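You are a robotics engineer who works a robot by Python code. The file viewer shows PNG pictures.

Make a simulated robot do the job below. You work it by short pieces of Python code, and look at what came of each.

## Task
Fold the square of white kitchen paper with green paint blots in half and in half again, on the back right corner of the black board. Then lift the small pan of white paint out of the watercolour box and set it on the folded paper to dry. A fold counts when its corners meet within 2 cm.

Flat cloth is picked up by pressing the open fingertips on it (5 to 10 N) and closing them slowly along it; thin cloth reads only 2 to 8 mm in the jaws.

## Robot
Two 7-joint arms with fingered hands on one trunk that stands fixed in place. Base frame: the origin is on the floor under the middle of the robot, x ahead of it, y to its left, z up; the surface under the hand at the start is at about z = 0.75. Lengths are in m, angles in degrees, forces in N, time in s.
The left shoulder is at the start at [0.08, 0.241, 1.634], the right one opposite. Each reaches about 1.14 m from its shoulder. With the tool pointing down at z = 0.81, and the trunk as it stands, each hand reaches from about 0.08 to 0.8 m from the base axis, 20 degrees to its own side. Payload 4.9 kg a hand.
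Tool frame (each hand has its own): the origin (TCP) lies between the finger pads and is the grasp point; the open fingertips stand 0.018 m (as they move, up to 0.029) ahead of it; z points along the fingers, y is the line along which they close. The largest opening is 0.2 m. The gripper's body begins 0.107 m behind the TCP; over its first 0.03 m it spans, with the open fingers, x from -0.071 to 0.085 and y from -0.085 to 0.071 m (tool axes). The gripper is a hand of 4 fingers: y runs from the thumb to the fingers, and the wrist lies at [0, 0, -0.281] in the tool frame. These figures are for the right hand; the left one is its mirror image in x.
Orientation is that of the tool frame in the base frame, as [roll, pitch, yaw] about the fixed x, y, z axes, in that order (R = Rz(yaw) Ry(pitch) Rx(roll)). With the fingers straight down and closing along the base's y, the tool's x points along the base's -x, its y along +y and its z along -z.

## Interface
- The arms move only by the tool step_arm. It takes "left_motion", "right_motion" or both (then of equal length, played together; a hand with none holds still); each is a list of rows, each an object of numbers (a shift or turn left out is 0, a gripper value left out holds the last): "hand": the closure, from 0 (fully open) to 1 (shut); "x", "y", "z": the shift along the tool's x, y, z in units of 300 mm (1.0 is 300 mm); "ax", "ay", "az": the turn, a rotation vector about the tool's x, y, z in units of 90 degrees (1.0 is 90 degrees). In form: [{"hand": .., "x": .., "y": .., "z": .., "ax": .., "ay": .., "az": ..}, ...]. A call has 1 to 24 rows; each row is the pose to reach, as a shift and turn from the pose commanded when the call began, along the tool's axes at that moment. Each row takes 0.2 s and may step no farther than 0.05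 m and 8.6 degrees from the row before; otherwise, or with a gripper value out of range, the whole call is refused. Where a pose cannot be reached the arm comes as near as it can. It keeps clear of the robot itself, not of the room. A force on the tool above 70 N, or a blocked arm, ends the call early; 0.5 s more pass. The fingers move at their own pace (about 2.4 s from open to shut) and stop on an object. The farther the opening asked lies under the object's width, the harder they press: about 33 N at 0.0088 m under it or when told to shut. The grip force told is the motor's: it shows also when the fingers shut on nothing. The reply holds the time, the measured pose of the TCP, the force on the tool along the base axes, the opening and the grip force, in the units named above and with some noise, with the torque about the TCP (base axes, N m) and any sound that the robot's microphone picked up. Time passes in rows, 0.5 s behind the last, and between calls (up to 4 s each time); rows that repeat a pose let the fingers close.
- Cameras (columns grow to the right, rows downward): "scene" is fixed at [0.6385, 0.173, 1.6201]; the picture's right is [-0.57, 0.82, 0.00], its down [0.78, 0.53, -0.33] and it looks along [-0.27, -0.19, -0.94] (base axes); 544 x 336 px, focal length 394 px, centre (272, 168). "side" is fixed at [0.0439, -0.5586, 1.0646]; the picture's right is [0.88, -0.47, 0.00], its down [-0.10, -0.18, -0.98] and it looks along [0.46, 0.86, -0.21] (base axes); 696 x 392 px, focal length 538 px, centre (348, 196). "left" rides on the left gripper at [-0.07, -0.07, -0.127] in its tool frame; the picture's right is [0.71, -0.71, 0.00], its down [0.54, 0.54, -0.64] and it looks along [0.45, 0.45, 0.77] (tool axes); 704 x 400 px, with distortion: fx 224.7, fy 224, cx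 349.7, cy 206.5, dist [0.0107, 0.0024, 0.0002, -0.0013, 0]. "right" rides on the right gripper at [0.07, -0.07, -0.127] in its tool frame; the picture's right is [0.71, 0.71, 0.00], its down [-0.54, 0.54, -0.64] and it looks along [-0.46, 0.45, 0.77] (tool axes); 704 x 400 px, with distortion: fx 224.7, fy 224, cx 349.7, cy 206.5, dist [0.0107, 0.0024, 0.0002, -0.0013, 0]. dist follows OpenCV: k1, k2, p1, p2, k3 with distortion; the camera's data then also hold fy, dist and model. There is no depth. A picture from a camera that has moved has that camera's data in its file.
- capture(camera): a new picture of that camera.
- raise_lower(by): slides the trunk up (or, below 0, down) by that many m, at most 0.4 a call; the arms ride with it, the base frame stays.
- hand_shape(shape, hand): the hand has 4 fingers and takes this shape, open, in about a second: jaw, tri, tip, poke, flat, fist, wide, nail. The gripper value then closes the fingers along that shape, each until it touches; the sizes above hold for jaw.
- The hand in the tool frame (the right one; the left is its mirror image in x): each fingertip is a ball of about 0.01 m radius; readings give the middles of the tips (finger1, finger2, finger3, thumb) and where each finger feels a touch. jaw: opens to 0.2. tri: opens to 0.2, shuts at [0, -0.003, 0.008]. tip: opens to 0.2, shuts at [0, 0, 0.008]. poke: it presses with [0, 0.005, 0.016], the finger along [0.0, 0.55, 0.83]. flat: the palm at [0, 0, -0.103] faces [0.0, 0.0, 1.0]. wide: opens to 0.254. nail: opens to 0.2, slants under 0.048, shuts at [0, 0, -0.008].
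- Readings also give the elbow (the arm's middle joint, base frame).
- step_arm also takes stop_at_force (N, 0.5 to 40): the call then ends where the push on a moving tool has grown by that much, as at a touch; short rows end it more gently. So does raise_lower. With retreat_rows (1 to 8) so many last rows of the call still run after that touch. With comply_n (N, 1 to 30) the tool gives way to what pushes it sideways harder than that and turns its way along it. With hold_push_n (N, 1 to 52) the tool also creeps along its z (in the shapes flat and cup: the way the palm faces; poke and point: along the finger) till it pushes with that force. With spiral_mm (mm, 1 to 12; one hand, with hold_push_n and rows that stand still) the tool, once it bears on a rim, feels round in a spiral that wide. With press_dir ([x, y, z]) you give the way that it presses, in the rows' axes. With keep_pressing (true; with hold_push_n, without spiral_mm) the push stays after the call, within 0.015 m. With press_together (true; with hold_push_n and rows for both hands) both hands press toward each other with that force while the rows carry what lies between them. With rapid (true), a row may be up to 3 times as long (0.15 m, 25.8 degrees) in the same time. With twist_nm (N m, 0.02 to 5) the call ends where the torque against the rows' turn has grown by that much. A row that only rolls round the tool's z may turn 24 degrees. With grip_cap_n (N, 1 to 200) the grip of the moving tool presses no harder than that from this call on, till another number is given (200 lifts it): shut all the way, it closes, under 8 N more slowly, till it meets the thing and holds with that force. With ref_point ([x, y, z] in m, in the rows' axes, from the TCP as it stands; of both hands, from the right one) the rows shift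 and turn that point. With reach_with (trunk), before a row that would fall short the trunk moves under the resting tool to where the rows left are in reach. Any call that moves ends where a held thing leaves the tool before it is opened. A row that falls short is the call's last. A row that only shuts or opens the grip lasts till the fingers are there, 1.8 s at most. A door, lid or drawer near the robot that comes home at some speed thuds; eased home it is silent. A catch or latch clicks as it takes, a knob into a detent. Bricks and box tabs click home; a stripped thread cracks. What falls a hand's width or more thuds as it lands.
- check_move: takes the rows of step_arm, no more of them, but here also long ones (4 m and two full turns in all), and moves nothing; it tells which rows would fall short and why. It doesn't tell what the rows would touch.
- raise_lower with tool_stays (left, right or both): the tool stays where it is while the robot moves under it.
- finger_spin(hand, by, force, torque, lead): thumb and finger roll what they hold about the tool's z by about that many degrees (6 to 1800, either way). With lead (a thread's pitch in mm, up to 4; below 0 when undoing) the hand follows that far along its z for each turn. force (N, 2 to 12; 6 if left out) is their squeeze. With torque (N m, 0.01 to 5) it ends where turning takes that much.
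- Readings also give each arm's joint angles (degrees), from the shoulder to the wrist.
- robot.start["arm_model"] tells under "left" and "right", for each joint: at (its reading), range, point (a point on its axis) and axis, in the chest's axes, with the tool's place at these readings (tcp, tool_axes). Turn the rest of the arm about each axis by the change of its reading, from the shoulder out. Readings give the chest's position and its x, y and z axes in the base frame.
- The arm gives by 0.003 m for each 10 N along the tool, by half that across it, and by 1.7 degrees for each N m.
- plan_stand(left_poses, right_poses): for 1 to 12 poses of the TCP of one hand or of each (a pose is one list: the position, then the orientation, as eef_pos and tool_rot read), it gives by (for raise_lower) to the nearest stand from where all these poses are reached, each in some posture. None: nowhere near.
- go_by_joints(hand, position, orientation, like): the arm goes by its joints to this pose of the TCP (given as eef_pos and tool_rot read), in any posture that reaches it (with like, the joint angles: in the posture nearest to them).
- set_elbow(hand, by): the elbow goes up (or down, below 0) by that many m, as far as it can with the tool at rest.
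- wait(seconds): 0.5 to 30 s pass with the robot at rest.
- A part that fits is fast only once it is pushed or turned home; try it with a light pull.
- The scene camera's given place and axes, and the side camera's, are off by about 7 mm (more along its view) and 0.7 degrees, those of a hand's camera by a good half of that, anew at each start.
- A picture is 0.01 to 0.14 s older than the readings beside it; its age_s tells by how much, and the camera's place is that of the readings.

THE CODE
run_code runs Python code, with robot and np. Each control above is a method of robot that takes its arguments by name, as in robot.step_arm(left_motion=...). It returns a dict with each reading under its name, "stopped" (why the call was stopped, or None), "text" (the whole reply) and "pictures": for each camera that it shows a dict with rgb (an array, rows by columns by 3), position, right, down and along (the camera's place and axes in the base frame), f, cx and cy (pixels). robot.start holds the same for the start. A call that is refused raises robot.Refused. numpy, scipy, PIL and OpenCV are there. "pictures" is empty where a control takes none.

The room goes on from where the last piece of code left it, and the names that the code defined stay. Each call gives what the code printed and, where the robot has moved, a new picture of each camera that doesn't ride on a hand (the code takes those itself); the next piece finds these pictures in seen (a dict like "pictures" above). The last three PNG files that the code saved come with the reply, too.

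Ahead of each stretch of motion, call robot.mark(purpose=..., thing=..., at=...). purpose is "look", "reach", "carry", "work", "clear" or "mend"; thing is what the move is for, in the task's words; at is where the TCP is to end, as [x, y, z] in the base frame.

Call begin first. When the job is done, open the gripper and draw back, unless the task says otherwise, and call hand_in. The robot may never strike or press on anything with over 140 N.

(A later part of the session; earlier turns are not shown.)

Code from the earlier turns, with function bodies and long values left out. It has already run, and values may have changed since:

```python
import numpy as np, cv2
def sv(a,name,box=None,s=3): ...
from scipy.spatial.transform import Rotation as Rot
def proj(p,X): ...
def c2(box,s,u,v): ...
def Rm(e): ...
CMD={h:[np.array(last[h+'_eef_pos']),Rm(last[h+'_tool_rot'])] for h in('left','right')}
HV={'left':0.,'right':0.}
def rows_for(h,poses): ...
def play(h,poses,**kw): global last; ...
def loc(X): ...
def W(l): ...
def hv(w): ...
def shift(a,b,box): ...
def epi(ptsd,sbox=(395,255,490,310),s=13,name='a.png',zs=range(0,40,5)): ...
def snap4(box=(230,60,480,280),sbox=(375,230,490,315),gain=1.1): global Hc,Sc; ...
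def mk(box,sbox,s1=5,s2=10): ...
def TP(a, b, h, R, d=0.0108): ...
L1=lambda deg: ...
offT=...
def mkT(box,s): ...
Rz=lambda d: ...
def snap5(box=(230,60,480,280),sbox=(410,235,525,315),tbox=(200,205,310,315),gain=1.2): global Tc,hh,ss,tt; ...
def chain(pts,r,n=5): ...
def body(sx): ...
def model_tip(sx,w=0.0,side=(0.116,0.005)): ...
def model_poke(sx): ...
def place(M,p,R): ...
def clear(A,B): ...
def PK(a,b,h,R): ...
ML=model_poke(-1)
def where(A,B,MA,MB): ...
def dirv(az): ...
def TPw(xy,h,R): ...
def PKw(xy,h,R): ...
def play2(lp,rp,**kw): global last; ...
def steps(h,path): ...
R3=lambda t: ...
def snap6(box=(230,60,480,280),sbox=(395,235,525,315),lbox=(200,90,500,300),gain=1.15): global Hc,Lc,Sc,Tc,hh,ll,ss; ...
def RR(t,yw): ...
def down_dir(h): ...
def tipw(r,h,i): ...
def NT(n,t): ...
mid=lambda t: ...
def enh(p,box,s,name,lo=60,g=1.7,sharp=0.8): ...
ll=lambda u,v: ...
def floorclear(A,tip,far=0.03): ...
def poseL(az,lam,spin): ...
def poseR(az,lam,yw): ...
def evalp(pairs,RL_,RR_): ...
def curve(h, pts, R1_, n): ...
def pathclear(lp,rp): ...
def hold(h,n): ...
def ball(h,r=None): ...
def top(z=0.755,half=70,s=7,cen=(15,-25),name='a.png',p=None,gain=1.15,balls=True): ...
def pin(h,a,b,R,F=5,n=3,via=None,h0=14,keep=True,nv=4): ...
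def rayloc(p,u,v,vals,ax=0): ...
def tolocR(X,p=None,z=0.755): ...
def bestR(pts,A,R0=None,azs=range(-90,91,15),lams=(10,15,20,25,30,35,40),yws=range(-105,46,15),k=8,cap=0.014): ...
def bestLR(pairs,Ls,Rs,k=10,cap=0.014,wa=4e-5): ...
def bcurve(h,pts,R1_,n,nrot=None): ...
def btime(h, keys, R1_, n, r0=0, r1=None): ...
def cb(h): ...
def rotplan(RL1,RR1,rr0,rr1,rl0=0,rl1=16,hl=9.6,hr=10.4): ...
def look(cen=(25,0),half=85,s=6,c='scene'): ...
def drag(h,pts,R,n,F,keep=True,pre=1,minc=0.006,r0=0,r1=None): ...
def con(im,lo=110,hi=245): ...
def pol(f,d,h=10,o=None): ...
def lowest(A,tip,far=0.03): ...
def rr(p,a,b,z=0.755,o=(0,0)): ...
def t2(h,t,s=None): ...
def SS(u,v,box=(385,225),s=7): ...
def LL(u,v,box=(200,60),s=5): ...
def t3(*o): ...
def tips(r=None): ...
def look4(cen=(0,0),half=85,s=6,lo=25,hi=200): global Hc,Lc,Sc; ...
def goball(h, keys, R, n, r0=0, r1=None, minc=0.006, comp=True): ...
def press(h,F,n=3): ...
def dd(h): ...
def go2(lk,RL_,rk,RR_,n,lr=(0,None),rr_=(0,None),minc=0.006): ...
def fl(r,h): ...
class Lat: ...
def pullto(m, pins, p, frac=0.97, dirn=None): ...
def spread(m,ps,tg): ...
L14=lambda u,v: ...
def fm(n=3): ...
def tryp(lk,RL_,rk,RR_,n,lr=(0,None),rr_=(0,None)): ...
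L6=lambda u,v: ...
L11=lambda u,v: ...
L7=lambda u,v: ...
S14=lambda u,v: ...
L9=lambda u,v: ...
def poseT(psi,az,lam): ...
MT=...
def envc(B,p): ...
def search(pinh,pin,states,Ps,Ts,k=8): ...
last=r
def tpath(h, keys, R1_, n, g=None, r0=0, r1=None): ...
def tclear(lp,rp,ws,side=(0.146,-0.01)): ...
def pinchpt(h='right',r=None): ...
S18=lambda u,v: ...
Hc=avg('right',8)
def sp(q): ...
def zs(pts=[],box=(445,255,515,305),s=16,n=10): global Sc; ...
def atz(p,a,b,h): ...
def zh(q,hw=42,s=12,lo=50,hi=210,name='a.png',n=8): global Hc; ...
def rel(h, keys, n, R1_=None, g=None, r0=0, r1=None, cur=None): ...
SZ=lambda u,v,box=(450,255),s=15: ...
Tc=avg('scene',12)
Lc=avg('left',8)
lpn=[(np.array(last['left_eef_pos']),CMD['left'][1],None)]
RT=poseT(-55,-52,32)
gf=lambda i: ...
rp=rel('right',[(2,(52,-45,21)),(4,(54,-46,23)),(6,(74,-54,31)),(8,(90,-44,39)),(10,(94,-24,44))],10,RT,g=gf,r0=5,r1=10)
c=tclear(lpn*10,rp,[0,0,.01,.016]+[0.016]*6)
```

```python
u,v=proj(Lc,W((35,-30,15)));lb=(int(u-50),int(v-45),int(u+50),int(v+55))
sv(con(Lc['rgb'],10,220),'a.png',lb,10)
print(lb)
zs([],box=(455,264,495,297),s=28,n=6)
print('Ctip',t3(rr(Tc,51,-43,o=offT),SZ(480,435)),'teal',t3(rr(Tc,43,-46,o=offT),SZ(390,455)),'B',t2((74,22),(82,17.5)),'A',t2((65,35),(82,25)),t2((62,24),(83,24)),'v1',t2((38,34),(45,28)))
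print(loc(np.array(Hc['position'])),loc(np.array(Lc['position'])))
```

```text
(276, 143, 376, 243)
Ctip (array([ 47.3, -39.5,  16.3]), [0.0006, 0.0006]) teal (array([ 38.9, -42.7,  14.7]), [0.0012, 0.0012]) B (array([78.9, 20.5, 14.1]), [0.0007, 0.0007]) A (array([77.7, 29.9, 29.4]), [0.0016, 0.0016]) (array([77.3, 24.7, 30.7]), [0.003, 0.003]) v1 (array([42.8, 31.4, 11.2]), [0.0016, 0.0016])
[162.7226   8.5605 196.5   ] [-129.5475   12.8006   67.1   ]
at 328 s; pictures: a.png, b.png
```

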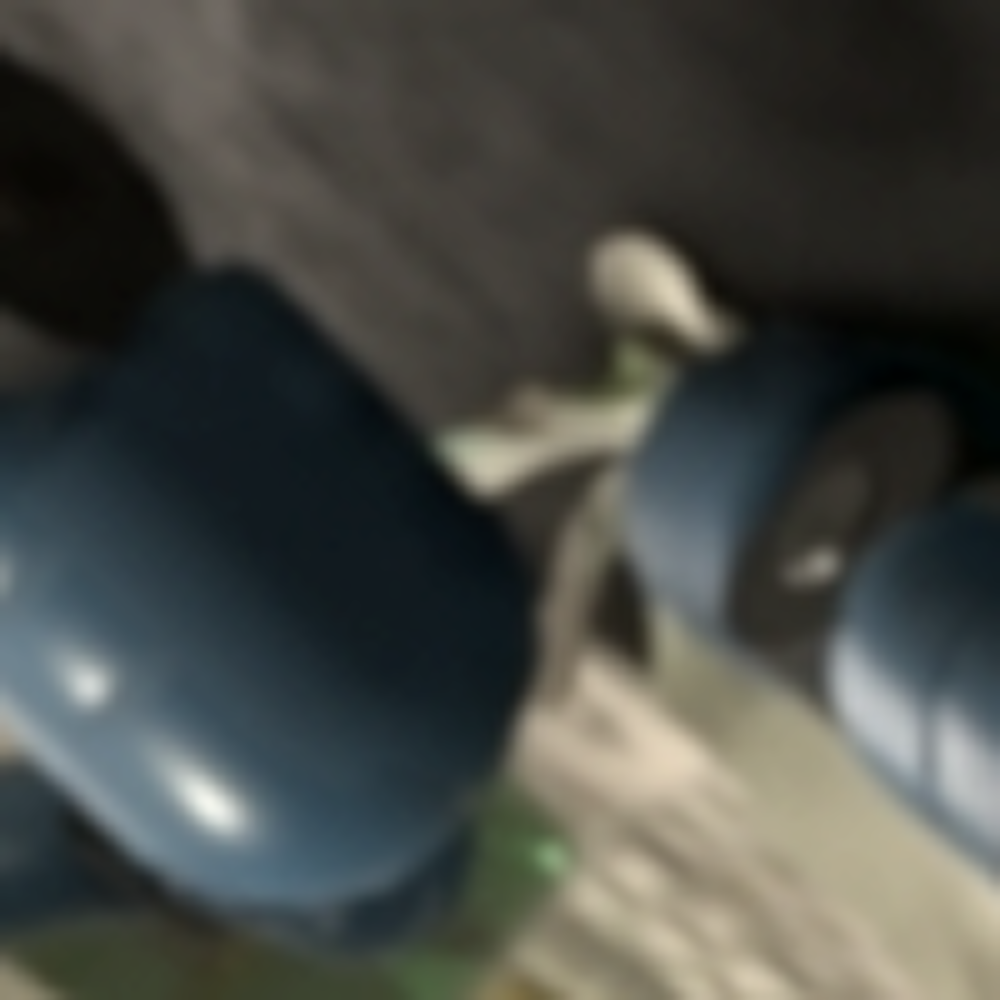

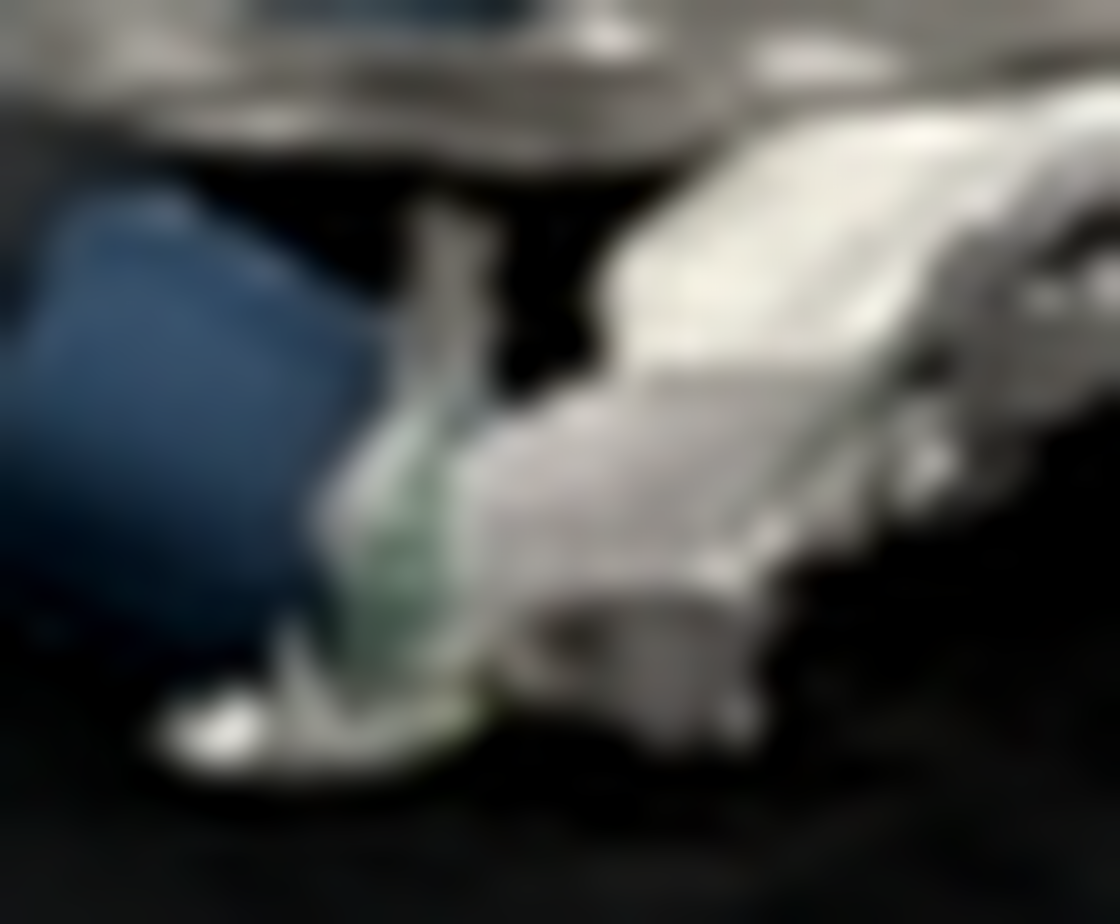

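```python
S2=lambda u,v:SZ(u,v,(455,264),28);L2=lambda u,v:(Lc,*c2(lb[:2],10,u,v))
print('Dtip',t3(S2(440,205),L2(555,700)),t3(S2(440,205),L2(555,660)),t3(S2(440,205),L2(545,740)))
print('Dneck',t3(S2(440,400),L2(585,560)))
print('spike',t3(S2(160,735),L2(620,240)),t3(S2(285,620),L2(740,335)))
print('C',t3(S2(730,560),L2(450,440)),t3(S2(600,590),L2(450,440)))
print('ball',np.array(proj(Lc,W(ball('left'))))*10-np.array(lb[:2])*10)
print(t3(rr(Tc,18,-35,o=offT),S2(160,735)),t3(rr(Tc,23,-28,o=offT),S2(285,620)))
```

```text
Dtip (array([ 30.1, -14.5,  28.4]), [0.0014, 0.0014]) (array([ 29.7, -15.7,  27.3]), [0.0, 0.0]) (array([ 30.5, -13.8,  29.7]), [0.0029, 0.0029])
Dneck (array([ 30.5, -19.2,  18.2]), [0.0012, 0.0012])
spike (array([ 16. , -28.8,   1. ]), [0.0014, 0.0014]) (array([ 21.8, -17.8,   1.9]), [0.001, 0.001])
C (array([ 45.1, -36.4,  14.1]), [0.001, 0.001]) (array([ 39. , -35.6,  13.8]), [0.0012, 0.0012])
ball [731.3877 461.6716]
(array([ 15.5, -33.9,   1.6]), [0.0002, 0.0002]) (array([ 21.3, -26.3,   6. ]), [0.0007, 0.0007])
at 328 s; pictures: none, as the robot has not moved
```

```python
MT[1,'m']=model_tip(1,0.012,(0.146,-0.01))
Ts=[(psi,az,lam) for psi in range(-100,61,10) for az in (psi-10,psi-5,psi,psi+5,psi+10) for lam in (5,12,20,28,36,44)]
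st=[((30,-21,26),'m'),((30,-21,26),'c'),((47,-40,24),'c')]
search('left',tuple(ball('left')),st,[(140,44,10)],Ts,k=10);print()
Ps=[(az,lam,sp_) for az in (120,130,140,150,160,170,180) for lam in (44,50,55) for sp_ in (-20,-10,0,10,20,30)]
search('left',tuple(ball('left')),st,Ps,[t for t in Ts if t[0]==t[1]],k=12)
```

```text
-0.0046 -0.003 0.014 0.005 (140, 44, 10) (-10, -20, 12) 0 48
-0.0051 -0.004 0.016 0.005 (140, 44, 10) (-10, -15, 12) 0 48
-0.0057 -0.004 0.018 0.005 (140, 44, 10) (-10, -10, 12) 0 48
-0.0058 -0.004 0.01 0.005 (140, 44, 10) (-10, -20, 20) 0 45
-0.0059 -0.005 0.016 0.005 (140, 44, 10) (-20, -30, 5) 0 43
-0.0061 -0.005 0.017 0.005 (140, 44, 10) (-20, -25, 5) 0 43
-0.0062 -0.005 0.016 0.005 (140, 44, 10) (-10, -5, 12) 0 49
-0.0063 -0.005 0.018 0.005 (140, 44, 10) (-20, -20, 5) 0 43
-0.0064 -0.005 0.007 0.005 (140, 44, 10) (-10, -20, 28) 0 43
-0.0065 -0.005 0.017 0.005 (140, 44, 10) (-20, -15, 5) 0 43

-0.001 0.001 0.012 0.003 (130, 44, 30) (-20, -20, 28) 14 34
-0.001 0.001 0.012 0.003 (120, 44, 30) (-20, -20, 28) 14 34
-0.001 0.001 0.007 0.003 (130, 44, 30) (-10, -10, 28) 14 44
-0.0011 0.001 0.012 0.003 (140, 44, 30) (-20, -20, 28) 20 34
-0.0011 0.0 0.017 0.003 (120, 44, 30) (-30, -30, 28) 14 24
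-0.0011 0.0 0.007 0.003 (120, 44, 30) (-30, -30, 36) 14 24
-0.0012 0.001 0.007 0.003 (140, 44, 30) (-10, -10, 28) 20 44
-0.0014 0.001 0.007 0.003 (150, 44, 30) (-10, -10, 28) 28 44
-0.0015 -0.0 0.007 0.003 (130, 44, 30) (-30, -30, 36) 14 24
-0.0017 -0.001 0.003 0.003 (140, 44, 30) (-50, -50, 44) 20 12
-0.0018 -0.0 0.017 0.003 (130, 44, 30) (-20, -20, 20) 14 36
-0.0018 -0.001 0.017 0.003 (130, 44, 30) (-30, -30, 28) 14 24
at 328 s; pictures: none, as the robot has not moved
```

```python
MT[1,'w']=model_tip(1,0.030,(0.146,-0.01))
Ts=[(psi,psi+d_,lam) for psi in (-80,-70,-60,-50,-40,-30,-20) for d_ in (-5,5) for lam in (20,28,36)]
Ps=[(az,lam,sp_) for az in (110,125,140,155,170) for lam in (44,50,55) for sp_ in (-20,-5,10,25,40)]
st=[((30,-21,26),'n'),((38,-30,23),'w'),((47,-38,22),'c'),((62,-8,38),'c'),((78,22,24),'c'),((78,22,24),'n')]
for pin in [(35,-1,11),(39,5,11),(43,12,11),(44,20,11)]:
    print(pin);search('left',pin,st,Ps,Ts,k=5)
```

```text
(35, -1, 11)
-0.003 -0.002 0.002 0.004 (155, 50, 25) (-50, -55, 36) 28 7
-0.0044 -0.003 0.003 0.004 (170, 50, 25) (-40, -35, 28) 42 15
-0.005 -0.004 0.003 0.004 (155, 50, 25) (-40, -35, 28) 28 15
-0.0051 -0.003 0.005 0.004 (170, 50, 25) (-40, -45, 28) 42 15
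-0.0071 -0.005 0.003 0.008 (170, 44, 25) (-40, -35, 28) 42 15
(39, 5, 11)
-0.0054 -0.004 0.002 0.003 (125, 50, -5) (-50, -55, 36) 27 7
-0.0054 -0.005 0.002 0.003 (155, 50, 10) (-50, -55, 36) 16 7
-0.0056 -0.004 0.002 0.003 (110, 50, -5) (-50, -55, 36) 41 7
-0.0065 -0.005 0.002 0.004 (155, 50, 25) (-50, -55, 36) 28 7
-0.0069 -0.006 0.009 0.004 (155, 50, 25) (-50, -45, 28) 28 6
(43, 12, 11)
-0.0038 -0.002 0.005 0.003 (110, 50, -5) (-60, -55, 36) 41 6
-0.0042 -0.004 0.005 0.003 (140, 50, 10) (-60, -55, 36) 6 6
-0.0043 -0.004 0.002 0.003 (155, 50, 10) (-50, -55, 36) 16 7
-0.0045 -0.003 0.005 0.003 (125, 50, -5) (-70, -65, 36) 27 15
-0.0047 -0.004 0.005 0.003 (125, 50, -5) (-60, -55, 36) 27 6
(44, 20, 11)
0.0005 0.002 0.002 0.003 (110, 50, -5) (-80, -75, 36) 41 25
-0.0001 0.002 0.005 0.003 (110, 50, -5) (-70, -65, 36) 41 15
-0.0006 0.001 0.005 0.003 (110, 50, -5) (-60, -55, 36) 41 6
-0.0006 0.0 0.005 0.003 (125, 50, 10) (-70, -65, 36) 15 15
-0.0007 0.001 0.002 0.004 (110, 50, -20) (-50, -55, 36) 54 7
at 328 s; pictures: none, as the robot has not moved
```

```python
def why(pin,l,t,states):
    Rl=poseL(*l);A=place(ML,PK(*pin,Rl),Rl);R=poseT(*t)
    for q,s_ in states:
        B=place(MT[1,s_],TP(*q,R),R);D_=np.linalg.norm(A[:,None,:3]-B[None,:,:3],axis=2)-A[:,None,3]-B[None,:,3]
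        i,j=np.unravel_index(D_.argmin(),D_.shape);print(q,s_,round(D_[i,j]*1000,1),np.round(loc(A[i,:3])),np.round(loc(B[j,:3])),'env',round(envc(B,W(q))*1000,1))
why((39,5,11),(155,50,10),(-50,-55,36),st);print()
why((35,-1,11),(155,50,25),(-50,-55,36),st);print()
why((44,20,11),(125,50,10),(-70,-65,36),st)
print(np.round(ML*1000).astype(int).tolist())
```

```text
(30, -21, 26) n 3.0 [ -3. -11.  43.] [ 23. -13.  42.] env 8.7
(38, -30, 23) w 7.2 [ -3. -11.  43.] [ 26. -17.  44.] env 4.8
(47, -38, 22) c 20.7 [39.  5. 11.] [ 44. -35.  28.] env 8.1
(62, -8, 38) c -4.7 [50. 11. 78.] [57. -4. 70.] env 24.1
(78, 22, 24) c -0.0 [ -6. -37.  42.] [  0. -57.  32.] env 2.0
(78, 22, 24) n 1.9 [ 49.  14. 101.] [ 73.  22. 105.] env 2.0

(30, -21, 26) n 1.0 [ -1. -18.  49.] [ 22. -13.  49.] env 8.7
(38, -30, 23) w 4.4 [ -1. -18.  49.] [ 26. -17.  51.] env 4.8
(47, -38, 22) c 16.0 [35. -1. 11.] [ 44. -35.  28.] env 8.1
(62, -8, 38) c 1.8 [49. 19. 74.] [57. -4. 70.] env 24.1
(78, 22, 24) c -2.0 [ -0. -43.  53.] [ 10. -59.  43.] env 2.0
(78, 22, 24) n -1.0 [49. 23. 85.] [71. 26. 83.] env 2.0

(30, -21, 26) n 18.4 [56. 20. 78.] [ 29. -11.  74.] env 17.9
(38, -30, 23) w 17.5 [56. 20. 78.] [ 35. -15.  75.] env 4.8
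(47, -38, 22) c 31.6 [56. 20. 78.] [ 49. -34.  78.] env 6.0
(62, -8, 38) c 0.3 [56. 20. 78.] [61. -2. 70.] env 17.4
(78, 22, 24) c 1.2 [57. 21. 89.] [81. 25. 91.] env 10.1
(78, 22, 24) n 0.5 [ 58.  23. 101.] [79. 28. 94.] env 15.9
[[48, 0, -128, 24], [0, 48, -128, 24], [-48, 0, -128, 24], [0, -48, -128, 24], [0, 0, -145, 50], [0, 0, -170, 42], [0, 0, -210, 36], [0, 0, -245, 45], [0, 0, -285, 58], [-76, -76, -140, 20], [-50, -50, -145, 10], [0, -58, -112, 11], [0, -53, -96, 11], [0, -48, -81, 11], [0, -42, -66, 11], [0, -37, -50, 11], [0, -37, -50, 11], [0, -31, -41, 11], [0, -26, -32, 11], [0, -20, -23, 11], [0, -14, -14, 11], [0, -14, -14, 11], [0, -10, -9, 11], [0, -6, -3, 11], [0, -2, 2, 11], [0, 2, 7, 11], [58, 0, -112, 12], [66, 0, -100, 12], [75, 0, -87, 12], [84, 0, -74, 12], [92, 0, -62, 12], [92, 0, -62, 12], [84, 0, -54, 12], [75, 0, -46, 12], [66, 0, -38, 12], [58, 0, -30, 12], [58, 0, -30, 12], [52, 0, -32, 12], [46, 0, -34, 12], [39, 0, -35, 12], [33, 0, -37, 12], [-58, 0, -112, 12], [-66, 0, -100, 12], [-75, 0, -87, 12], [-84, 0, -74, 12], [-92, 0, -62, 12], [-92, 0, -62, 12], [-84, 0, -54, 12], [-75, 0, -46, 12], [-66, 0, -38, 12], [-58, 0, -30, 12], [-58, 0, -30, 12], [-52, 0, -32, 12], [-46, 0, -34, 12], [-39, 0, -35, 12], [-33, 0, -37, 12], [0, 58, -112, 12], [0, 66, -100, 12], [0, 75, -87, 12], [0, 84, -74, 12], [0, 92, -62, 12], [0, 92, -62, 12], [0, 84, -54, 12], [0, 75, -46, 12], [0, 66, -38, 12], [0, 58, -30, 12], [0, 58, -30, 12], [0, 52, -32, 12], [0, 46, -34, 12], [0, 39, -35, 12], [0, 33, -37, 12]]
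at 328 s; pictures: none, as the robot has not moved
```

```python
Ps=[(az,lam,sp_) for az in (110,120,130,140,150,160,170) for lam in (44,48,51) for sp_ in (-20,-10,0,10,20,30)]
T1=[(psi,psi+d_,lam) for psi in (-60,-50,-40) for d_ in (-4,4) for lam in (18,24)]
T3=[(psi,psi+d_,lam) for psi in (-70,-60,-50,-40,-30) for d_ in (-4,4) for lam in (24,32,40)]
def pre(Ts,states):
    o=[]
    for t in Ts:
        R=poseT(*t);Bs=[place(MT[1,s_],TP(*q,R),R) for q,s_ in states];e=min(envc(B,W(q)) for B,(q,_) in zip(Bs,states))
        if e>0.001:o.append((t,np.vstack(Bs)))
    return o
P1=pre(T1,[((37,-29,21),'w'),((37,-29,21),'c')]);P3=pre(T3,[((72,-8,34),'c'),((79,22,24),'c'),((79,22,24),'n')])
print(len(P1),len(P3))
for pin in [(39,4,11),(43,8,11),(45,16,11)]:
    res=[]
    for l in Ps:
        R=poseL(*l);A=place(ML,PK(*pin,R),R);e=floorclear(A,W(pin))
        if e<0.002: continue
        c1=max((clear(A,B),t) for t,B in P1);c3=max((clear(A,B),t) for t,B in P3)
        res.append((round(min(c1[0],c3[0]),4),round(c1[0],3),round(c3[0],3),round(e,3),l,c1[1],c3[1],int(np.degrees(Rot.from_matrix(R@CMD['left'][1].T).magnitude()))))
    res.sort(reverse=True);print(pin)
    for q in res[:7]:print(*q)
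```

```text
10 18
(39, 4, 11)
0.0045 0.005 0.007 0.003 (130, 51, 0) (-40, -44, 18) (-60, -56, 40) 19
0.0043 0.004 0.005 0.004 (130, 48, 0) (-40, -44, 18) (-60, -56, 40) 18
0.0037 0.004 0.005 0.003 (120, 51, 0) (-40, -44, 18) (-60, -64, 40) 28
0.0032 0.004 0.003 0.004 (120, 48, 0) (-40, -44, 18) (-60, -56, 40) 27
0.0025 0.01 0.002 0.003 (130, 51, 10) (-40, -36, 24) (-60, -56, 40) 12
0.0017 0.004 0.002 0.007 (130, 44, 0) (-40, -44, 18) (-60, -56, 40) 18
0.0016 0.003 0.002 0.007 (120, 44, 0) (-40, -44, 18) (-60, -56, 40) 27
(43, 8, 11)
0.0054 0.009 0.005 0.003 (120, 51, 0) (-40, -44, 18) (-70, -66, 40) 28
0.0043 0.01 0.004 0.003 (130, 51, 0) (-40, -44, 18) (-60, -56, 40) 19
0.0029 0.009 0.003 0.004 (120, 48, 0) (-40, -44, 18) (-70, -66, 40) 27
0.0019 0.009 0.002 0.003 (140, 51, 0) (-40, -44, 24) (-60, -56, 40) 12
0.0014 0.009 0.001 0.004 (130, 48, 0) (-40, -44, 24) (-60, -56, 40) 18
0.0013 0.01 0.001 0.003 (130, 51, 10) (-50, -46, 24) (-60, -56, 40) 12
0.0012 0.005 0.001 0.003 (110, 51, 0) (-50, -54, 24) (-60, -64, 40) 37
(45, 16, 11)
0.0076 0.011 0.008 0.003 (110, 51, 0) (-50, -54, 18) (-70, -66, 40) 37
0.007 0.015 0.007 0.003 (120, 51, 0) (-40, -44, 24) (-70, -66, 40) 28
0.0062 0.017 0.006 0.003 (130, 51, 0) (-40, -44, 24) (-60, -56, 40) 19
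0.006 0.012 0.006 0.003 (140, 51, 0) (-50, -54, 24) (-60, -56, 40) 12
0.0054 0.005 0.01 0.003 (120, 51, -10) (-40, -44, 24) (-60, -64, 40) 36
0.005 0.011 0.005 0.004 (110, 48, 0) (-50, -54, 24) (-70, -66, 40) 37
0.005 0.005 0.01 0.003 (130, 51, -10) (-40, -44, 24) (-60, -56, 40) 28
at 328 s; pictures: none, as the robot has not moved
```

```python
RLq=poseL(130,50,0);RT=poseT(-45,-45,22)
b0=ball('left');print(b0,dd('left'))
lp=rel('left',[(2,(23,-12,25)),(4,(30,-3,34)),(6,(43,8,32)),(9,(44,8,16))],9,RLq,r0=2,r1=7,cur=b0)
rp=rel('right',[(4,(84,-42,52)),(9,(52,-44,50))],9,RT,g=0.83,r0=0,r1=8)
c=tclear(lp,rp,[0.02,0.03]+[0.034]*7);print(c,steps('left',lp),steps('right',rp))
print(robot.check_move(left_motion=rows_for('left',lp),right_motion=rows_for('right',rp))['text'][:200])
```

```text
[ 24.1813 -13.3337   8.6203] [0.548  1.2246 0.    ]
(array([0.017, 0.013, 0.009, 0.005, 0.002, 0.004, 0.003, 0.004, 0.007]), array([0.016, 0.021, 0.024, 0.027, 0.029, 0.026, 0.023, 0.017, 0.01 ])) (np.float64(0.01), np.float64(4.4)) (np.float64(0.008), np.float64(2.0))
every row is in reach
left fingertips at the last pose, as now bent (base frame): [[0.584, 0.111, 0.797], [0.619, 0.089, 0.824], [0.652, 0.112, 0.797], [0.619, 0.075, 0.767]]
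right fingertips at the l
at 328 s; pictures: scene, side
```

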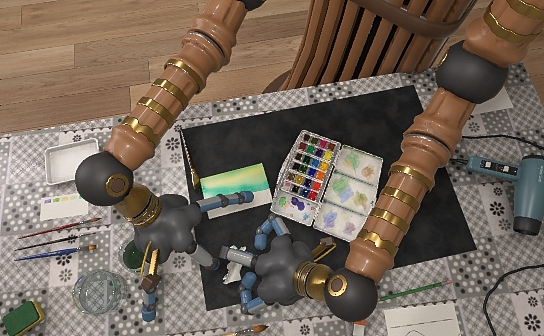

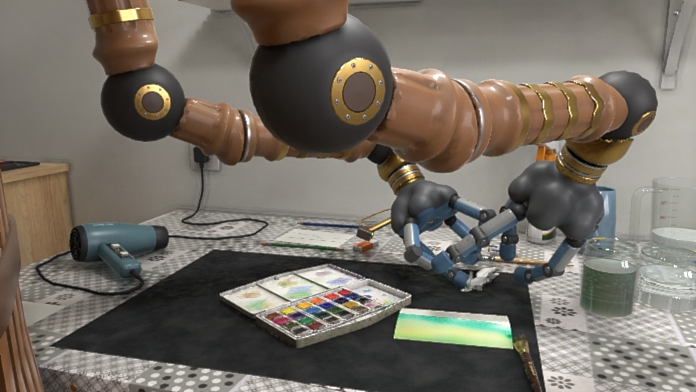

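```python
lp=rel('left',[(2,(23,-12,25)),(4,(31,-1,35)),(6,(42,9,36))],6,RLq,r0=1,r1=6,cur=b0)
rp=rel('right',[(3,(86,-42,50)),(6,(68,-56,50))],6,RT,g=0.83,r0=0,r1=6)
c=tclear(lp,rp,[0.02,0.03]+[0.034]*4);print(c)
assert c[0].min()>0.003
robot.mark(purpose='reach',thing='kitchen paper',at=[float(x) for x in PK(44,8,11,RLq)])
r=play2(lp,rp);HV['right']=0.83
print(pinchpt(),ball('left'))
look((45,-10),55,9);zs([],box=(450,255,525,300),s=15,n=4)
```

```text
(array([0.016, 0.014, 0.009, 0.006, 0.006, 0.013]), array([0.016, 0.022, 0.025, 0.03 , 0.03 , 0.03 ]))
t 329.3 stopped None | pos [0.6186, 0.0832, 0.7918] rot [130.2, 0.2, 1.0] F [-0.6, -0.5, -0.4] w 0.0002 gf 0.1
t 329.3 stopped None | pos [0.5979, 0.0055, 0.809] rot [-158.2, -0.1, 5.6] F [-0.5, -0.3, 0.1] w 0.0345 gf 0.0
[ 69.7 -56.3  49.8] [42.5419 10.2292 34.6475]
at 329 s; pictures: scene, side, a.png, c.png, b.png
```

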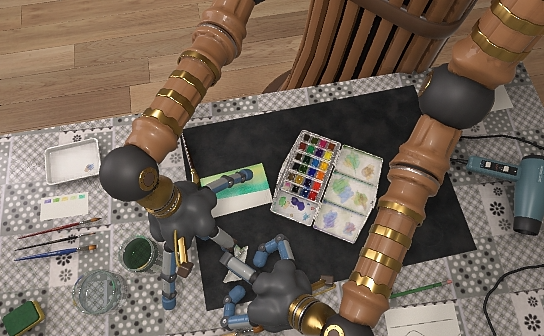

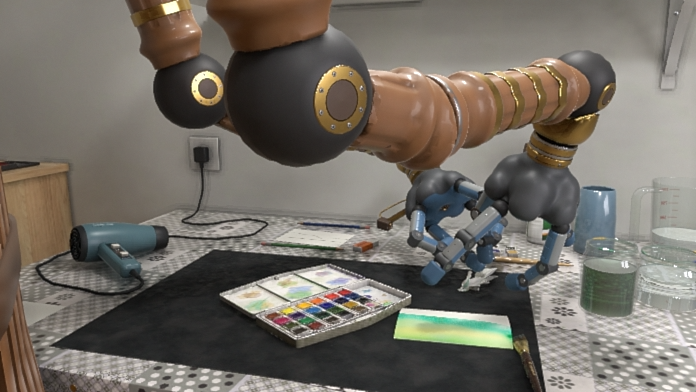

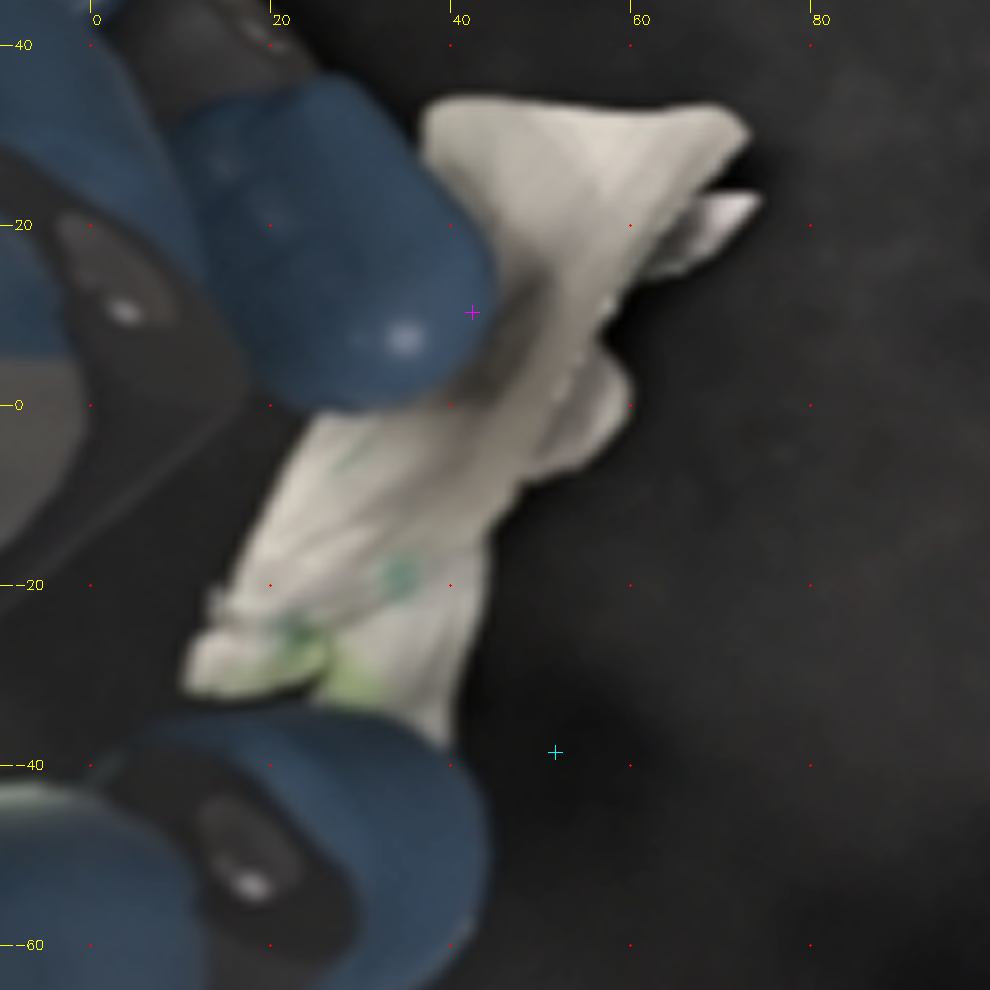

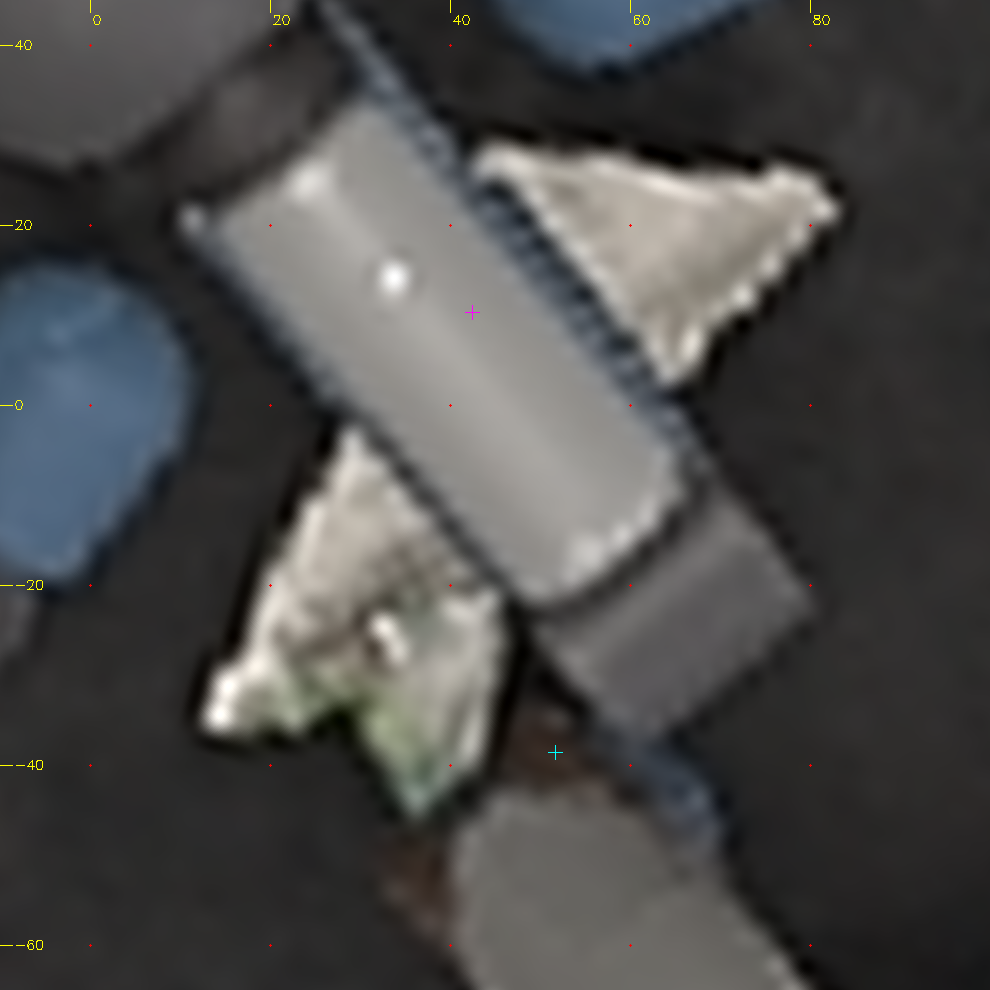

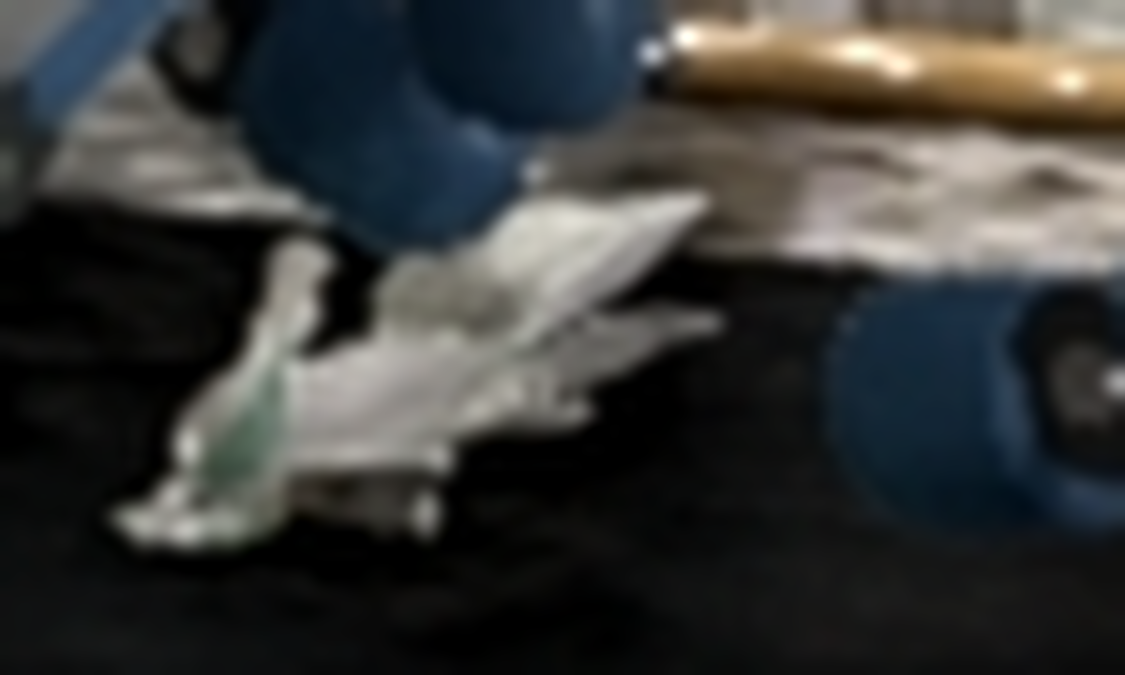

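```python
print(t3(rr(Tc,33,-26,o=offT),SZ(305,245)))
robot.mark(purpose='work',thing='kitchen paper',at=[float(x) for x in PK(43,9,11,RLq)])
lp=rel('left',[(4,(43,9,13))],4,cur=ball('left'))
print(tclear(lp,hold('right',4),[0.034]*4))
r=play('left',lp);print(ball('left'))
press('left',7,3)
look((45,-10),55,9);zs([],box=(450,255,525,300),s=15,n=4)
```

```text
(array([ 29.3, -21. ,  29.1]), [0.0004, 0.0004])
(array([0.013, 0.012, 0.012, 0.012]), array([0.024, 0.019, 0.014, 0.008]))
t 330.6 stopped None | pos [0.6188, 0.0836, 0.7703] rot [130.2, 0.2, 1.1] F [-0.5, -0.1, -0.6] w 0.0002 gf 0.1
[42.4512 10.6727 13.1475]
t 331.7 stopped None | pos [0.6181, 0.0823, 0.7648] rot [130.2, 0.2, 1.1] F [-0.9, 1.1, 2.5] w 0.0002 gf 0.1
[42.7913  8.5491  9.5401] [ 50.1904 -39.5536  60.0374]
at 332 s; pictures: scene, side, a.png, c.png, b.png
```

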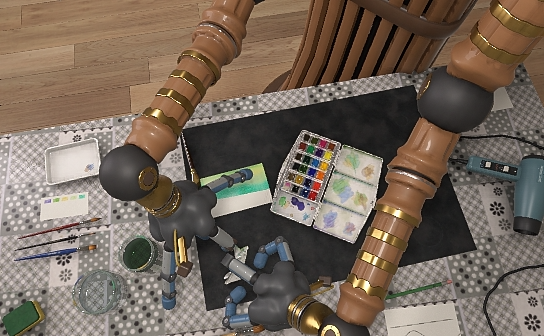

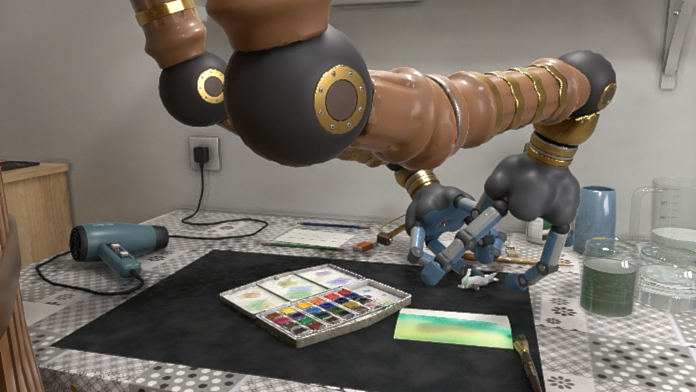

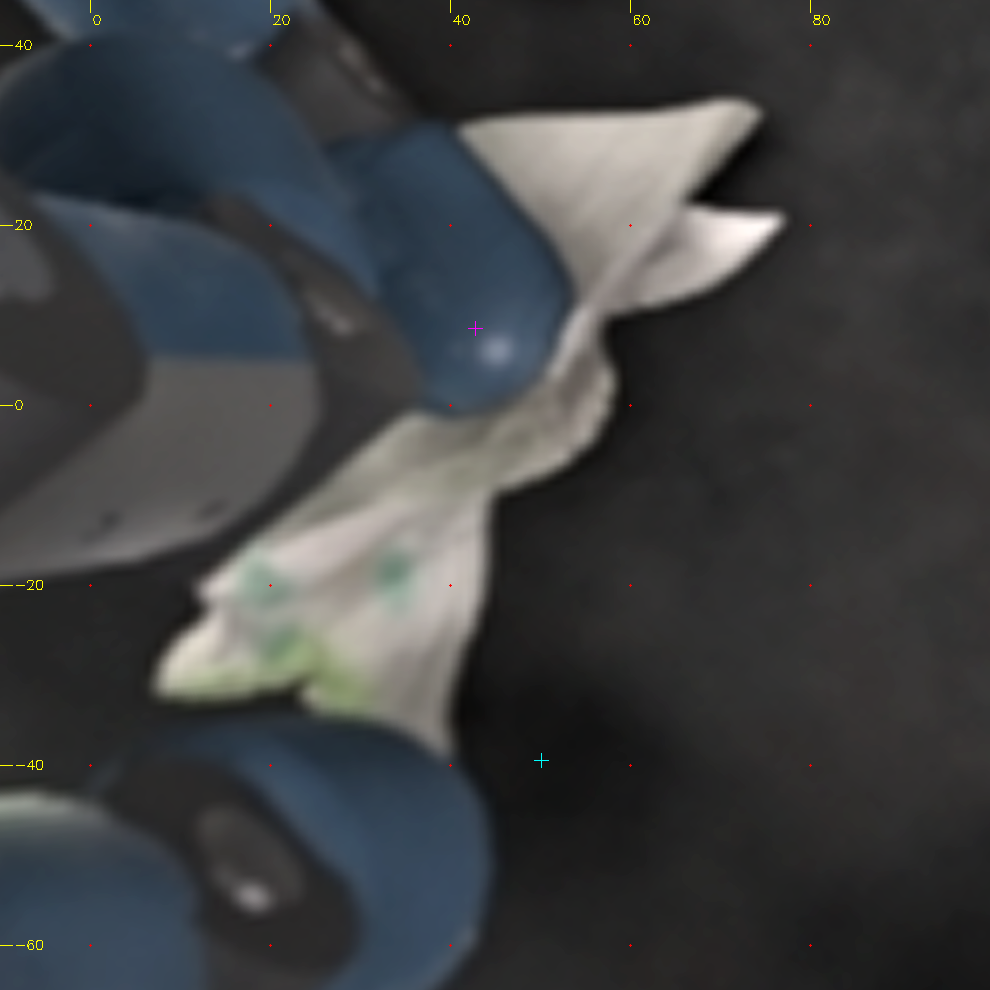

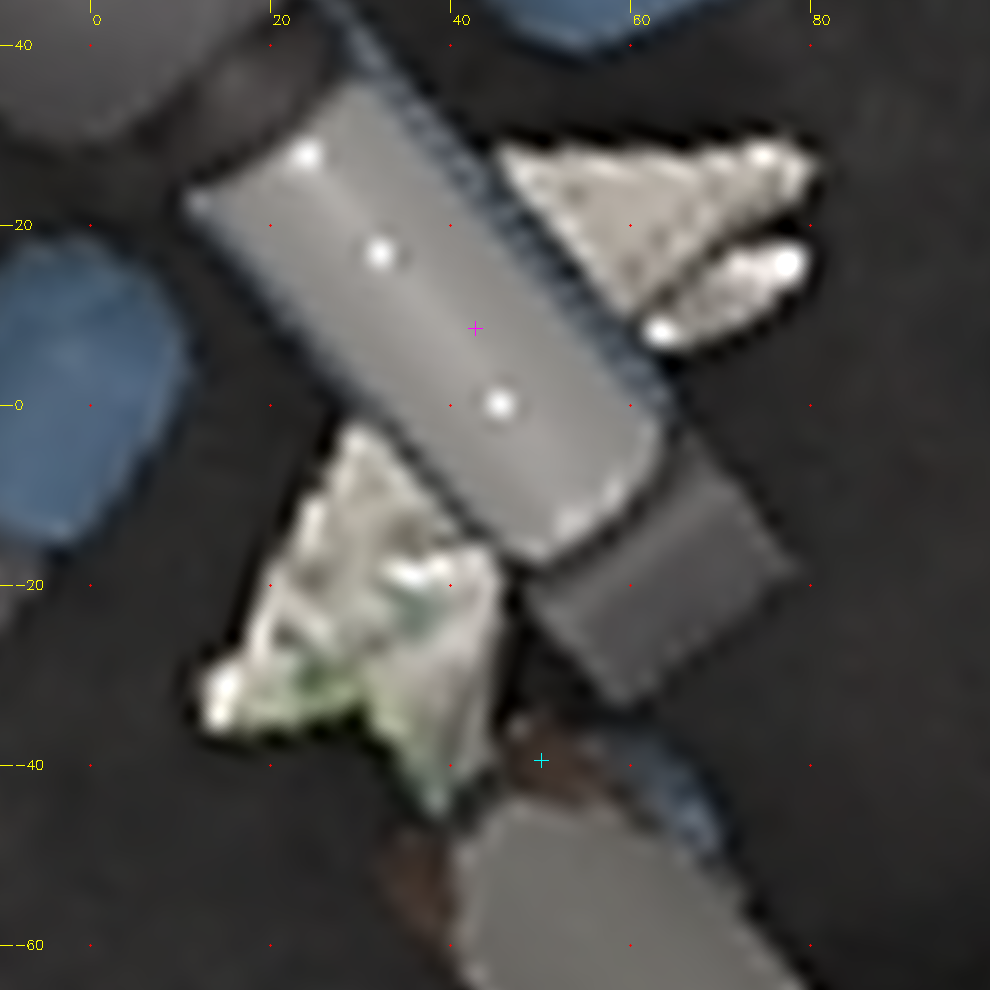

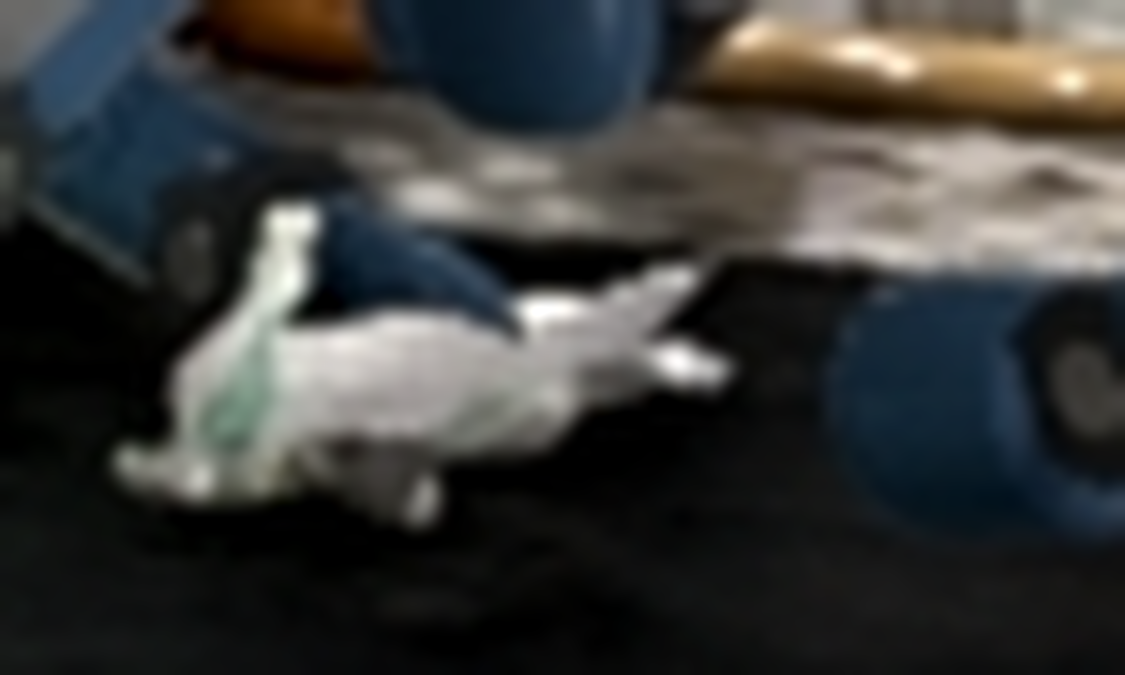

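```python
print('D',t3(rr(Tc,34,-18.5,o=offT),SZ(292,208)),'A',t2((74.5,32),(81,26.5)),'B',t2((77,21),(80,16.5)),'spike',t2((7,-31),(13,-35)))
lpn=[(np.array(last['left_eef_pos']),CMD['left'][1],None)]
for t in [(-60,-60,18),(-60,-56,18),(-60,-64,18),(-55,-55,18),(-50,-50,18),(-55,-55,22),(-55,-60,22),(-45,-45,18)]:
    R=poseT(*t);o=[]
    for q,w,sd in [((44,-42,42),0.038,(0.146,-0.01)),((39,-33,30),0.038,(0.146,-0.01)),((37,-29.5,20),0.038,(0.146,-0.01)),((37,-29.5,20),0.0,(0.116,0.005))]:
        c=tclear(lpn,[(W(q)-R@np.array([0,0,0.008]),R,None)],[w],sd);o.append((float(c[0][0]),float(c[1][0])))
    print(t,o)
```

```text
D (array([ 29.1, -13.5,  30.6]), [0.0015, 0.0015]) A (array([77.3, 29.3, 20. ]), [0.0002, 0.0002]) B (array([77.6, 19.4, 11. ]), [0.0011, 0.0011]) spike (array([ 10.5, -31.2,  10. ]), [0.0014, 0.0014])
(-60, -60, 18) [(0.003, 0.002), (0.001, 0.002), (0.0, 0.002), (0.003, -0.003)]
(-60, -56, 18) [(0.002, 0.002), (0.0, 0.002), (-0.001, 0.002), (0.001, -0.0)]
(-60, -64, 18) [(0.003, 0.002), (0.001, 0.002), (0.001, 0.002), (0.004, -0.005)]
(-55, -55, 18) [(0.006, 0.002), (0.004, 0.002), (0.003, 0.002), (0.005, -0.003)]
(-50, -50, 18) [(0.009, 0.002), (0.007, 0.002), (0.005, 0.002), (0.006, 0.002)]
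(-55, -55, 22) [(0.006, 0.002), (0.004, 0.002), (0.003, 0.002), (0.005, -0.003)]
(-55, -60, 22) [(0.007, 0.002), (0.005, 0.002), (0.005, 0.002), (0.006, -0.007)]
(-45, -45, 18) [(0.012, 0.002), (0.01, 0.002), (0.005, 0.002), (0.008, 0.002)]
at 332 s; pictures: none, as the robot has not moved
```

```python
RT=poseT(-51,-49,19)
robot.mark(purpose='reach',thing='kitchen paper',at=[float(x) for x in TP(38,-28.5,21,RT)])
rp=rel('right',[(3,(50,-41,46)),(6,(39,-30,37))],6,RT,g=0.79,r1=5)
c=tclear(lpn*6,rp,[0.042]*6);print(c)
assert c[0].min()>0.002
r=play('right',rp)
print(pinchpt(),[np.round(loc(tipw(last,'right',i)),1) for i in (1,3)],ball('left'),last['left_ft_force'])
look((40,-20),45,11);zs([],box=(450,255,510,300),s=18,n=4)
```

```text
(array([0.005, 0.003, 0.002, 0.002, 0.002, 0.002]), array([0.002, 0.002, 0.002, 0.002, 0.002, 0.002]))
Traceback (most recent call last):
  File "code258", line 5, in <module>
    assert c[0].min()>0.002
           ^^^^^^^^^^^^^^^^
AssertionError
at 332 s; pictures: none, as the robot has not moved
```

```python
MT[1,'x']=model_tip(1,0.042,(0.146,-0.01))
def whyn(t,states):
    A=place(ML,np.array(last['left_eef_pos']),Rm(last['left_tool_rot']));R=poseT(*t)
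    for q,s_ in states:
        B=place(MT[1,s_],TP(*q,R),R);D_=np.linalg.norm(A[:,None,:3]-B[None,:,:3],axis=2)-A[:,None,3]-B[None,:,3]
        i,j=np.unravel_index(D_.argmin(),D_.shape);print(t,q,s_,round(D_[i,j]*1000,1),np.round(loc(A[i,:3])),np.round(loc(B[j,:3])),'env',round(envc(B,W(q))*1000,1))
for t in [(-51,-49,19),(-47,-47,19),(-47,-52,21),(-44,-48,20)]:
    whyn(t,[((50,-41,46),'x'),((39,-30,37),'x'),((38,-28.5,21),'x'),((38,-28.5,19),'c')])
```

```text
(-51, -49, 19) (50, -41, 46) x 2.8 [ 47.   5. 123.] [ 29. -14. 125.] env 36.5
(-51, -49, 19) (39, -30, 37) x 4.3 [38. 15. 66.] [19. -4. 67.] env 27.5
(-51, -49, 19) (38, -28.5, 21) x 3.9 [38. 15. 66.] [16. -1. 68.] env 11.5
(-51, -49, 19) (38, -28.5, 19) c 3.8 [ 47.   5. 123.] [ 28. -14. 124.] env 11.0
(-47, -47, 19) (50, -41, 46) x 5.6 [48.  3. 76.] [ 28. -17.  76.] env 36.5
(-47, -47, 19) (39, -30, 37) x 6.9 [38. 15. 66.] [17. -6. 67.] env 27.5
(-47, -47, 19) (38, -28.5, 21) x 6.8 [38. 15. 66.] [14. -3. 68.] env 11.5
(-47, -47, 19) (38, -28.5, 19) c 6.2 [ 47.   5. 123.] [ 26. -15. 124.] env 12.3
(-47, -52, 21) (50, -41, 46) x 6.4 [48.  3. 76.] [ 28. -18.  77.] env 34.9
(-47, -52, 21) (39, -30, 37) x 7.6 [41. 11. 69.] [17. -7. 68.] env 25.9
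(-47, -52, 21) (38, -28.5, 21) x 8.1 [38. 15. 66.] [14. -5. 69.] env 9.9
(-47, -52, 21) (38, -28.5, 19) c 7.8 [48.  3. 76.] [ 25. -17.  72.] env 8.6
(-44, -48, 20) (50, -41, 46) x 7.9 [48.  3. 76.] [ 26. -19.  76.] env 35.7
(-44, -48, 20) (39, -30, 37) x 9.1 [41. 11. 69.] [15. -8. 67.] env 26.7
(-44, -48, 20) (38, -28.5, 21) x 8.4 [-5. 14. 37.] [16. -8. 45.] env 10.7
(-44, -48, 20) (38, -28.5, 19) c 8.4 [48.  3. 76.] [ 24. -17.  72.] env 9.5
at 332 s; pictures: none, as the robot has not moved
```

```python
RT=poseT(-47,-50,20)
rp=rel('right',[(3,(51,-42,46)),(6,(40,-29,37))],6,RT,g=0.79,r1=5)
c=tclear(lpn*6,rp,[0.042]*6);print(c)
assert c[0].min()>0.003
r=play('right',rp)
print(pinchpt(),[np.round(loc(tipw(last,'right',i)),1) for i in (1,3)],ball('left'),last['left_ft_force'])
look((40,-20),45,11);zs([],box=(450,255,510,300),s=18,n=4)
```

```text
(array([0.007, 0.005, 0.004, 0.004, 0.004, 0.004]), array([0.002, 0.002, 0.002, 0.002, 0.002, 0.002]))
t 333.4 stopped None | pos [0.5935, 0.0463, 0.7958] rot [-160.0, -1.2, 3.5] F [-0.6, 0.4, -0.6] w 0.042 gf 0.2
[ 40.4 -27.1  36.3] [array([ 60.1, -48.1,  25.8]), array([20.6, -6.1, 46.7])] [43.2148  9.1323  9.9413] [-1.2, -0.3, 8.6]
at 333 s; pictures: scene, side, a.png, c.png, b.png
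```

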